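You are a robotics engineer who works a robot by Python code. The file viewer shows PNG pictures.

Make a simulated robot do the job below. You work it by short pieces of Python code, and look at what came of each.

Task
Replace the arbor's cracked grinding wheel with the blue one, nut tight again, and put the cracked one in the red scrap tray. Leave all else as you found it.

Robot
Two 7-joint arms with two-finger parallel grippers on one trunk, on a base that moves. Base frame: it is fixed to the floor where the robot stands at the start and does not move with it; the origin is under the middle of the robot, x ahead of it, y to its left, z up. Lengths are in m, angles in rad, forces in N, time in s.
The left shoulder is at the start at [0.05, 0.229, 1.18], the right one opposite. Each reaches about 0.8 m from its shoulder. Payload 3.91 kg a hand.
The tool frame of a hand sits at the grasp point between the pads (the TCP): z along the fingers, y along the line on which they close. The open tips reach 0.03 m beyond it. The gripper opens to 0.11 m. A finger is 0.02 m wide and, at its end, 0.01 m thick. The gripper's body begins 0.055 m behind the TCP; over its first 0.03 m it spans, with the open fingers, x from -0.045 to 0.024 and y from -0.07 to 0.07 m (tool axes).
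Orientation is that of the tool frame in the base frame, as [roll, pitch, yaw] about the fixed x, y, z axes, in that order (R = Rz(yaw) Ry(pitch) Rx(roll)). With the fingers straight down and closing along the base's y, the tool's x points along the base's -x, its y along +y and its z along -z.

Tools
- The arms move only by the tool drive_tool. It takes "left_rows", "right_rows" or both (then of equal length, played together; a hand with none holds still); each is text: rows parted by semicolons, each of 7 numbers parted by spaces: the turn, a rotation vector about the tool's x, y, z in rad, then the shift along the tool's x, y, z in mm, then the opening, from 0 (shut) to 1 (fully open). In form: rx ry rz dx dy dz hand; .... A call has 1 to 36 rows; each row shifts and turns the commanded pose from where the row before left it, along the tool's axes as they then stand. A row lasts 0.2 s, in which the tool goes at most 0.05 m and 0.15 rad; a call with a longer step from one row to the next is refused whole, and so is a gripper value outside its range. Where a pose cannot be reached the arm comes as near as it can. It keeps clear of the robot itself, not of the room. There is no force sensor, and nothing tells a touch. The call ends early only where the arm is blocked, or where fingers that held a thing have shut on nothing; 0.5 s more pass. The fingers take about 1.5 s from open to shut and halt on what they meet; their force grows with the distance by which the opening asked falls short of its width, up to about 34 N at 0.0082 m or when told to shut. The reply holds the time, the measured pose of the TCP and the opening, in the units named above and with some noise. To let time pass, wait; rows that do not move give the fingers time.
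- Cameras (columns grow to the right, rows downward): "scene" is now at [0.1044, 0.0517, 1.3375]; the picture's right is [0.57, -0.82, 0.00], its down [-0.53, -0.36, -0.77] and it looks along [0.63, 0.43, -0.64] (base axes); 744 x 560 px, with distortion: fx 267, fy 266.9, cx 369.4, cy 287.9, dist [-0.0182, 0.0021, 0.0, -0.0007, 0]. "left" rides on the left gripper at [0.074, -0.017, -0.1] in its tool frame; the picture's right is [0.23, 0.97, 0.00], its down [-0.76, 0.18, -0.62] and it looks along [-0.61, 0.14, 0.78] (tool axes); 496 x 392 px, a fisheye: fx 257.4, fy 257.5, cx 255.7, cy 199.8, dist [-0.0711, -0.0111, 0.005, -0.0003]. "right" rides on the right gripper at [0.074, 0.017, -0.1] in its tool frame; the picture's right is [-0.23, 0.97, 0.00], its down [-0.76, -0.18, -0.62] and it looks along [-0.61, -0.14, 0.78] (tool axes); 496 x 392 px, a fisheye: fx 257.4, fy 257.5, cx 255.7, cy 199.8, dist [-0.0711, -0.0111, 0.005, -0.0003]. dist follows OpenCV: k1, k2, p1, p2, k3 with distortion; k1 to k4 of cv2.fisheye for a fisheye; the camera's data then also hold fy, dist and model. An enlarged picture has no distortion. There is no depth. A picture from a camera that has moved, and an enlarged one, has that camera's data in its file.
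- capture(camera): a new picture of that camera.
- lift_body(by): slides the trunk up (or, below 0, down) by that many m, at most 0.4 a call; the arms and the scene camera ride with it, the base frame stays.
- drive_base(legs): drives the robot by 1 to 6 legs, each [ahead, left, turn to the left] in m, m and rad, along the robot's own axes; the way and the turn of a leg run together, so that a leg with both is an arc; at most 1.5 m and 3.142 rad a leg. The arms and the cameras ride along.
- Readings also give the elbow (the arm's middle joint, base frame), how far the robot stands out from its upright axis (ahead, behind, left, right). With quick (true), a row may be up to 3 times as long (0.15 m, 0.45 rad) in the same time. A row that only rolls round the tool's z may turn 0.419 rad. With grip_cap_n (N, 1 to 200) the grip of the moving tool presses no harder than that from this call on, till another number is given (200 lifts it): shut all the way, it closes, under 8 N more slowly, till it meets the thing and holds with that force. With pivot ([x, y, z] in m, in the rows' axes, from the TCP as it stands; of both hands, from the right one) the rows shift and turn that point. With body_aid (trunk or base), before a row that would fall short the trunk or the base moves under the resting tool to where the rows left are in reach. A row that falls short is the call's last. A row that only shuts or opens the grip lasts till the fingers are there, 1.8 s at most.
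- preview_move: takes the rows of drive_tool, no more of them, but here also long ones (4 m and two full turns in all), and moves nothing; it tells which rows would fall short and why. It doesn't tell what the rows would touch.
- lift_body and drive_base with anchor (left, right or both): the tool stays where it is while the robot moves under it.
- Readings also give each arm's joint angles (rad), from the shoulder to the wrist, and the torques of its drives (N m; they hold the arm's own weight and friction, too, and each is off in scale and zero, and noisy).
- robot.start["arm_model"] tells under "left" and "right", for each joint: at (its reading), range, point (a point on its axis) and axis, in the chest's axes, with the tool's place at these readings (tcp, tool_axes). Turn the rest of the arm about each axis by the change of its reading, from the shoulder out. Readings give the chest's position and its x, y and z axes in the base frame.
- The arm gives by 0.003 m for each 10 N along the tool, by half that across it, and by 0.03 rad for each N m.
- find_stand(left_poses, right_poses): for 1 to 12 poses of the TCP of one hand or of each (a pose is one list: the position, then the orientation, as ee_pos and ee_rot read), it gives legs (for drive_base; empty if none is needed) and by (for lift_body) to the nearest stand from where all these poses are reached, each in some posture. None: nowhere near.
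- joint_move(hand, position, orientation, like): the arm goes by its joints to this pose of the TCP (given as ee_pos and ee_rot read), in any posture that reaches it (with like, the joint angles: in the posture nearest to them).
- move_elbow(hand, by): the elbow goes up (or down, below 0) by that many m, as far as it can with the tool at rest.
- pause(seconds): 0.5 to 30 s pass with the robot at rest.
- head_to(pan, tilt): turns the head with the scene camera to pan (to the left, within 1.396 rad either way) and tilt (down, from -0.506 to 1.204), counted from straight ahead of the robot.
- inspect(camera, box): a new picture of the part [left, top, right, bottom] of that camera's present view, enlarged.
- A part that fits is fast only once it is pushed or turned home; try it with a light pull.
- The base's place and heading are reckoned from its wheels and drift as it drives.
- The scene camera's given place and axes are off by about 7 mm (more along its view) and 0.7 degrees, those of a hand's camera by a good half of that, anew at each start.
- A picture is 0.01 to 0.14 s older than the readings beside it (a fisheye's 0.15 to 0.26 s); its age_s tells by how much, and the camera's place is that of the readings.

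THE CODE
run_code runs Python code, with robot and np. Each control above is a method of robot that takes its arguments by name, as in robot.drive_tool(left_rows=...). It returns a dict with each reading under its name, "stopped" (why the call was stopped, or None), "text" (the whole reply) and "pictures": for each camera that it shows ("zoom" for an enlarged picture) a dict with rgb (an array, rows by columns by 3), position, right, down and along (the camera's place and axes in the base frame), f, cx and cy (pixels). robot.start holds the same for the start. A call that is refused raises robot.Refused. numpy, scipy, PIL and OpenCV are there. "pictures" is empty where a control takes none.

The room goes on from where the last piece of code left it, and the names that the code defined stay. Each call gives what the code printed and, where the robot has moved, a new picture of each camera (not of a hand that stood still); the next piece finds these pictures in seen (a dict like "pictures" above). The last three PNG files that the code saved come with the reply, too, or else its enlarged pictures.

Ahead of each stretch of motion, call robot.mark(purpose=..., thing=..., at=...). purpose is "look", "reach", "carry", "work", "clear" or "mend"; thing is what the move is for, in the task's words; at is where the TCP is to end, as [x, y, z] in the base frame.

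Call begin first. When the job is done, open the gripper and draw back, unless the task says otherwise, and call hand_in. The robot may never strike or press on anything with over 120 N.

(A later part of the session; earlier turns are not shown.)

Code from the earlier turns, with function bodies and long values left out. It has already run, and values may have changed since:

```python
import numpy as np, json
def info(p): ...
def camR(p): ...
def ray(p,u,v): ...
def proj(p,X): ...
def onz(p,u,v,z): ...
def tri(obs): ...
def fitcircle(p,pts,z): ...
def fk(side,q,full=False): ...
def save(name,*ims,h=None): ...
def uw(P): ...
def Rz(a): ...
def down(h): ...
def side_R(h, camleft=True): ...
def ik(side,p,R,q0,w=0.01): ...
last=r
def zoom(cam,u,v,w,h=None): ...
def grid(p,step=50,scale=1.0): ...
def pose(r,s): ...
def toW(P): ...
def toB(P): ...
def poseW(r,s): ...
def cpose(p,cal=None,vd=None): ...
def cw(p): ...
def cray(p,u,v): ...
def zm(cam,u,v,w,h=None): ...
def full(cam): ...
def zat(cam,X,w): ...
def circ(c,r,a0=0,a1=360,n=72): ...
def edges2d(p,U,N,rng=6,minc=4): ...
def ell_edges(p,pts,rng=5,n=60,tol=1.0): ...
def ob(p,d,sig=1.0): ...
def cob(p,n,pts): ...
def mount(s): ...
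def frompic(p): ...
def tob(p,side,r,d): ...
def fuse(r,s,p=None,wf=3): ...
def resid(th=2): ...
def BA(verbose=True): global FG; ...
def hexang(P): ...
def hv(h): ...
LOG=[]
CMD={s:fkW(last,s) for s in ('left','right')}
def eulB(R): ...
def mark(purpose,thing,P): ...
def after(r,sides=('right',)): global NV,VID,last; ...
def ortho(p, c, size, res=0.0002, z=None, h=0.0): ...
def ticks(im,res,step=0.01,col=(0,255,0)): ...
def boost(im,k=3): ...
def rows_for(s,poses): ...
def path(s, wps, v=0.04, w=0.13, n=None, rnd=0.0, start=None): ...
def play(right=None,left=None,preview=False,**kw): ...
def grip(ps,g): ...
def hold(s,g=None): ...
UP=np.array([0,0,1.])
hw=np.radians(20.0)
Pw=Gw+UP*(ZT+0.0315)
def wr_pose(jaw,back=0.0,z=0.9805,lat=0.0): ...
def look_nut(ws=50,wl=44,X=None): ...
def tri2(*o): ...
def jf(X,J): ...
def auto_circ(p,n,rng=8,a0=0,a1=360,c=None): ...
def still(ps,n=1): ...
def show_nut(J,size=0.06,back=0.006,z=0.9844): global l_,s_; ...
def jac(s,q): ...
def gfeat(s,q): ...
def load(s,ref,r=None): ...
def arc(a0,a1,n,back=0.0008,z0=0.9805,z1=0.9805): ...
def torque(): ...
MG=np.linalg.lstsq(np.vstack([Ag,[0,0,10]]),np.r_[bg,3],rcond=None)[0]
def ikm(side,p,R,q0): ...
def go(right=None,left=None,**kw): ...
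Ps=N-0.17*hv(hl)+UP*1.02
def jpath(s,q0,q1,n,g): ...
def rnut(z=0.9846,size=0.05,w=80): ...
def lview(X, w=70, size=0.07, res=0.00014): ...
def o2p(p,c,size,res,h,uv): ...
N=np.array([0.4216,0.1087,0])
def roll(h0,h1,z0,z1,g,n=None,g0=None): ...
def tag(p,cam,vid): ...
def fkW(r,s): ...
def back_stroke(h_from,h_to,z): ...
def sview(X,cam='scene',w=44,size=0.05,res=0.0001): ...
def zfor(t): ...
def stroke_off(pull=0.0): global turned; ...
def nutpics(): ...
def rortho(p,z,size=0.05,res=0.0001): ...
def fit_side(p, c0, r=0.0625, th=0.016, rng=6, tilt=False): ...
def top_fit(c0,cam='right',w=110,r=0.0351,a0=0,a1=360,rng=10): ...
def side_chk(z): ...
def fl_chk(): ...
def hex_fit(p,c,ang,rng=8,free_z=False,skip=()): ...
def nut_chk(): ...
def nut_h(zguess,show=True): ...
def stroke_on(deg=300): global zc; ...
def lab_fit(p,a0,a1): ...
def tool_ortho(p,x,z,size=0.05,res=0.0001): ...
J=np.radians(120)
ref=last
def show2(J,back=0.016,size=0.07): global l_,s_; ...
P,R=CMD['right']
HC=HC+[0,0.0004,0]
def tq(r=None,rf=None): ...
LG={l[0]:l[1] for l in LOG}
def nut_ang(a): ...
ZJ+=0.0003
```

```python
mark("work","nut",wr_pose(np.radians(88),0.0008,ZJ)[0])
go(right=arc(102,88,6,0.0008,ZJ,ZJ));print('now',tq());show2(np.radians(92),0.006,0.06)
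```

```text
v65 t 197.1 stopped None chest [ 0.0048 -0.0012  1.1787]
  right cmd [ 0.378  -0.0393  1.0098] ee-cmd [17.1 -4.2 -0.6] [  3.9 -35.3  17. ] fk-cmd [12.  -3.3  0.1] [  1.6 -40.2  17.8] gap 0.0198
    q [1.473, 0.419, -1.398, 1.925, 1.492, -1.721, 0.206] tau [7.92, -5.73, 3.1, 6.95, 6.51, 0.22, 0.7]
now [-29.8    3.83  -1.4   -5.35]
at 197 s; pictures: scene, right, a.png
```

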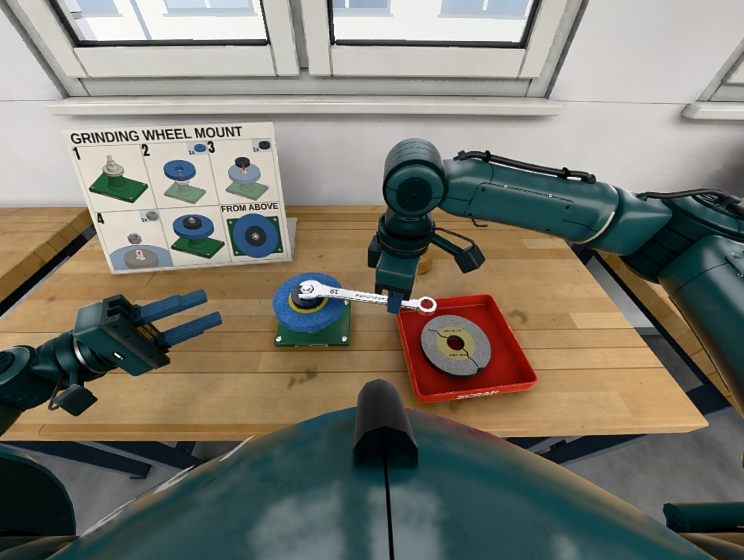

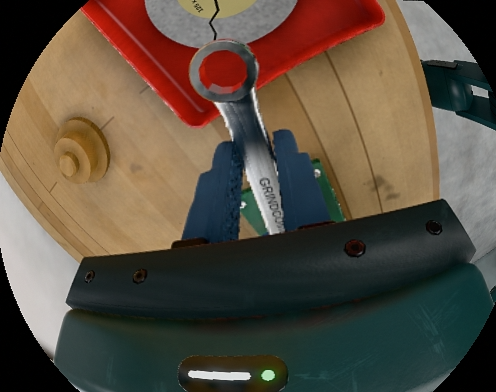

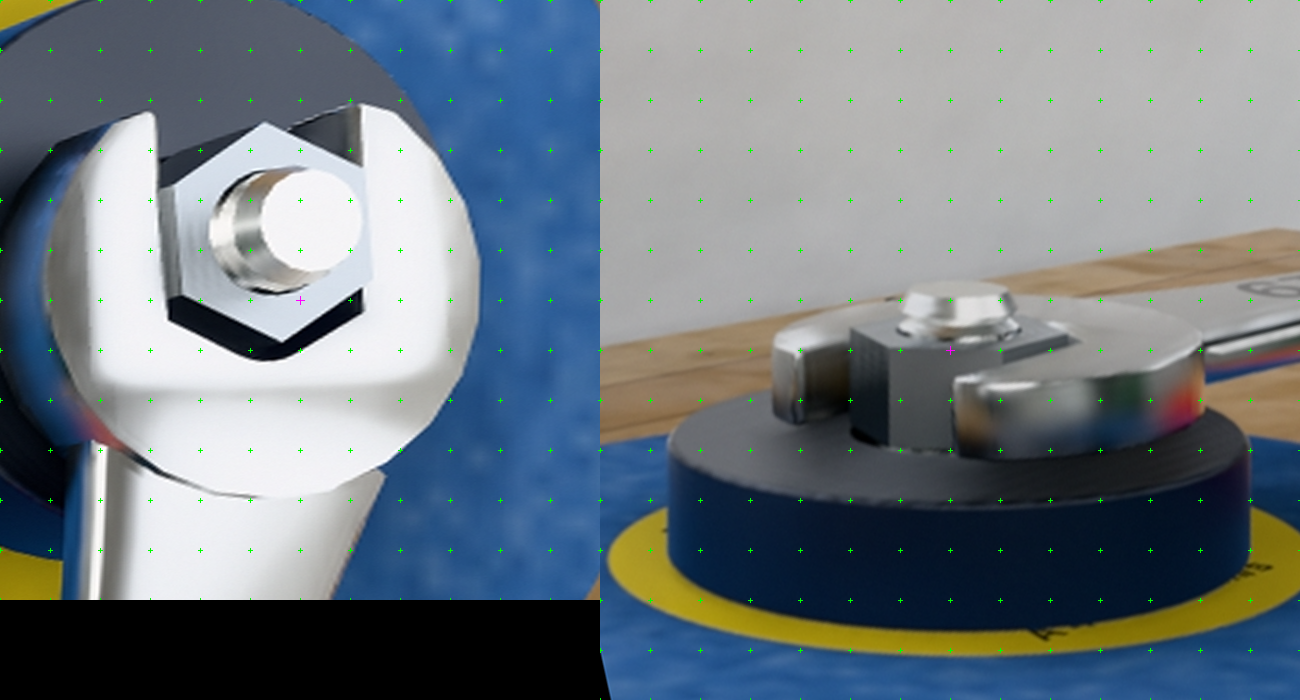

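```python
mark("clear","nut",wr_pose(np.radians(95.8),0.03,0.99)[0])
go(right=arc(88,95.8,3,0.001,ZJ,ZJ));print('now',tq());show2(np.radians(96),0.006,0.06)
```

```text
v66 t 198.2 stopped None chest [ 0.0002 -0.0011  1.1791]
  right cmd [ 0.3986 -0.044   1.0098] ee-cmd [ 1.3  0.2 -2.1] [ 4.9  4.8 -2.9] fk-cmd [ 0.4 -0.  -1.3] [ 3.7  4.8 -4. ] gap 0.0183
    q [1.468, 0.415, -1.395, 1.864, 1.524, -1.723, 0.04] tau [14.2, -0.12, 5.14, 0.11, 0.22, 0.19, -0.13]
now [-0.24  1.51 -1.91  0.05]
at 198 s; pictures: scene, right, left, a.png
```

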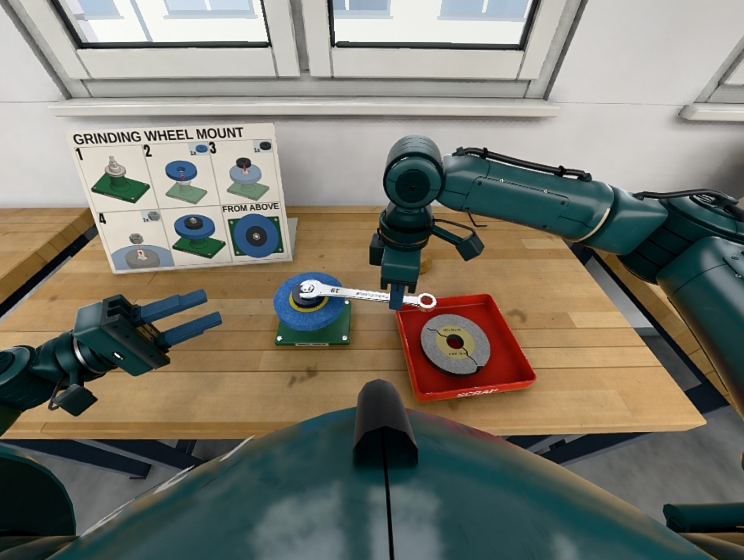

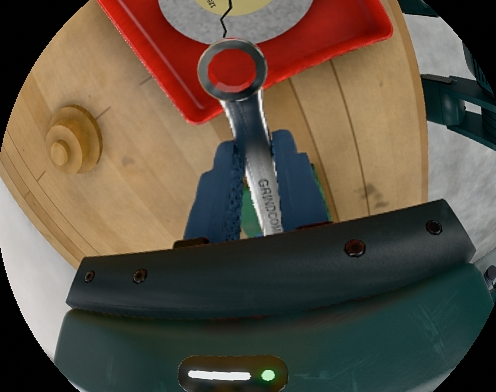

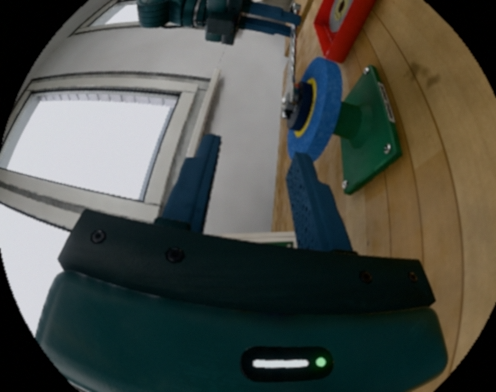

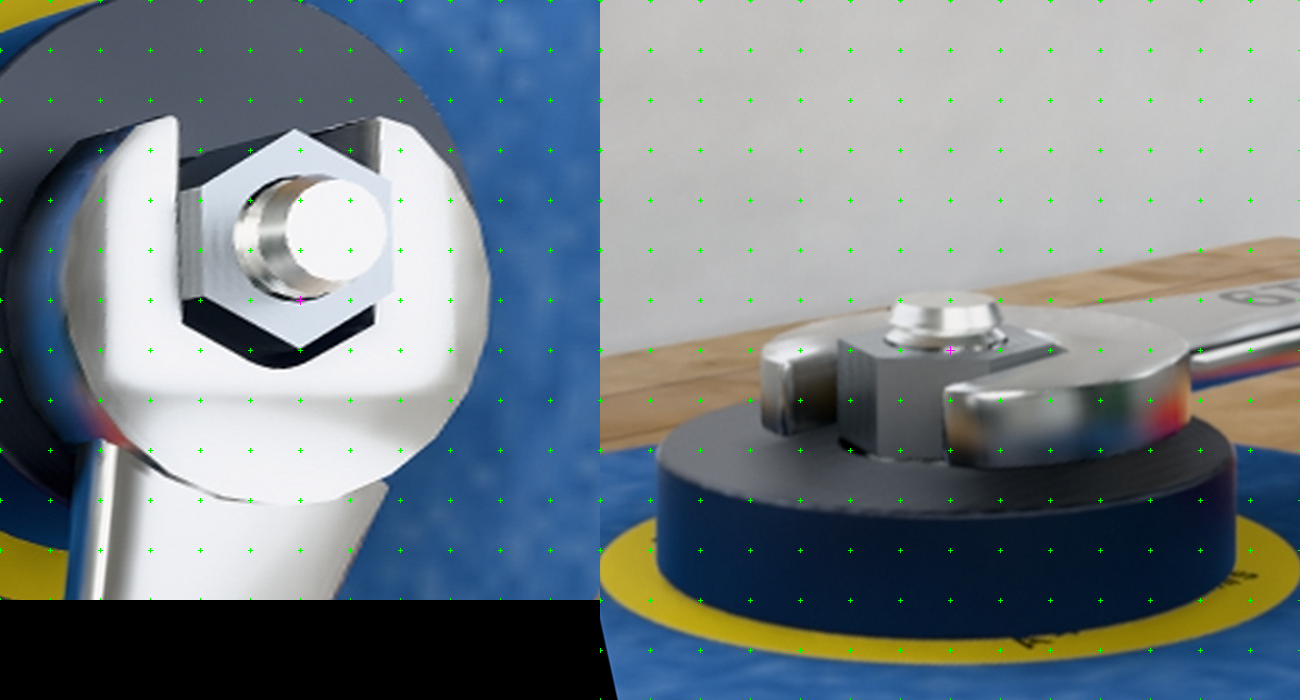

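```python
J=np.radians(96)
pr=[(*wr_pose(J,b,z),0) for b,z in ((0.006,ZJ+0.001),(0.018,ZJ+0.003),(0.038,ZJ+0.008))]
Pw3=Pw+[-0.0005,0.0,0.0]
pr+=path('right',[(Pw3+[0.012,0.16,0.11],down(np.radians(50)),0),(Pw3+[0,0.015,0.065],down(hw),0),(Pw3+UP*0.035,None,0),(Pw3+UP*0.01,None,0)],v=0.038,w=0.13,rnd=0.7,start=pr[-1])
pr+=[(Pw3+UP*z,down(hw),0) for z in (0.003,0.0005,0.0002)]
mark("carry","wrench",Pw3)
go(right=grip(pr,0.042))
mark("clear","wrench",Pw3+[-0.04,0.02,0.17])
go(right=path('right',[(Pw3+UP*0.05,None,0.06),(Pw3+[-0.04,0.02,0.17],None,0.11)],v=0.03,rnd=0.6),left=path('left',[(Ps+[-0.005,0.05,0.05],None,0.11)],v=0.012))
save('a.png',zat('scene',N+UP*0.96,110),lview(N+UP*0.97,110,0.15,0.00027))
save('b.png',zm('scene',500,320,260))
x,im=hex_fit(zat('scene',N+UP*0.986,44),N+UP*0.9862,np.radians(97),12)
```

```text
v67 t 202.3 stopped None chest [0.0005 0.0009 1.181 ]
  right cmd [ 0.3753 -0.3959  0.9107] ee-cmd [-0.   2.8 -0.5] [ 4.1 -0.6  2.5] fk-cmd [0.1 2.7 0.1] [ 4.9 -1.1  1.7] gap 0.042
    q [1.147, 1.412, -1.372, 1.958, 1.429, -1.389, 0.201] tau [7.53, 4.28, 3.64, -1.65, -0.66, 0.03, -0.03]
v68 t 204.1 stopped None chest [0.0008 0.0003 1.1813]
  right cmd [ 0.3353 -0.3759  1.0805] ee-cmd [ 0.3 -0.5 -2.9] [ 3.  -6.4  2.5] fk-cmd [-1.  -0.  -2.2] [ 1.9 -4.7  0.7] gap 0.11
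    q [1.41, 1.491, -1.094, 2.129, 1.73, -1.84, 0.307] tau [7.58, 1.66, 4.75, -1.35, 0.02, 0.08, 0.0]
  left cmd [0.3319 0.3062 1.07  ] ee-cmd [ 0.9 -0.7 -1.7] [-1.3  2.7 -3. ] fk-cmd [ 0.1 -0.3  0.1] [-2.1 -0.6 -2.6] gap 0.1098
    q [-0.681, 0.859, 0.698, 2.149, 2.506, -0.998, 0.227] tau [1.6, 6.19, 4.84, 3.03, 0.93, 0.14, 0.01]
hex [0.4212 0.1087 0.9862] 97.3 res 0.22
at 204 s; pictures: scene, right, left, a.png, b.png
```

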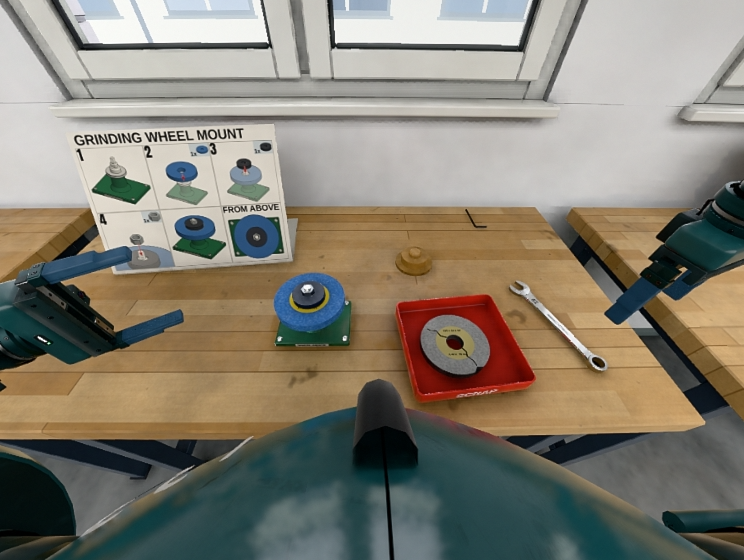

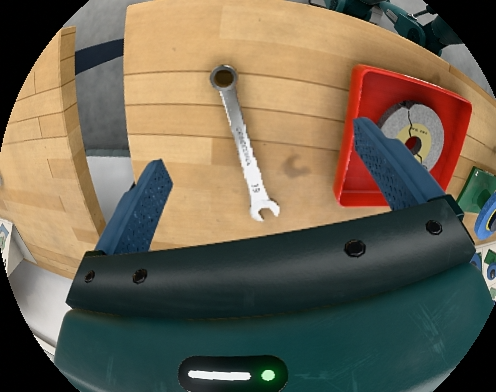

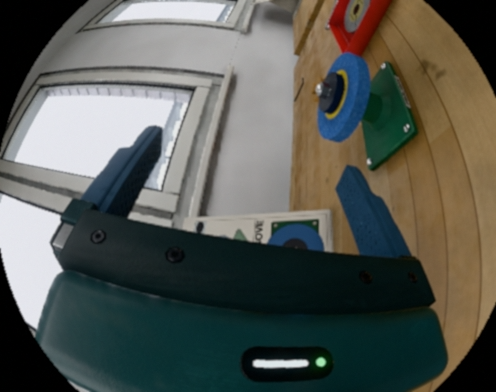

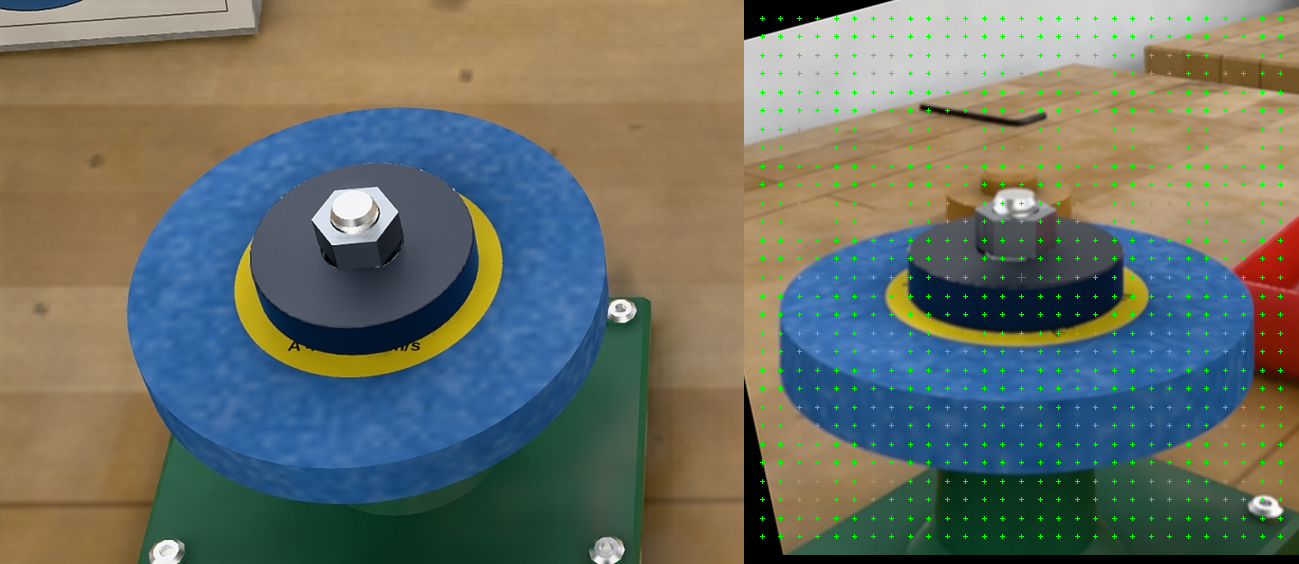

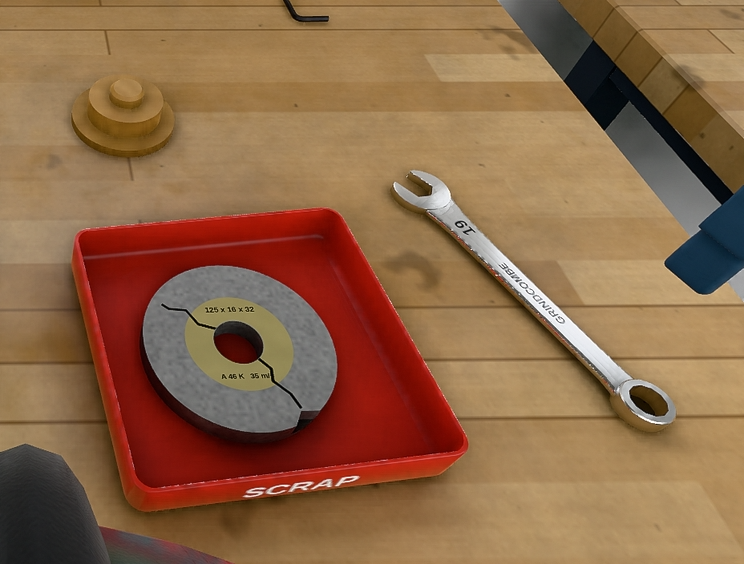

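Request:
hand_in()

```text
Handed in.
```

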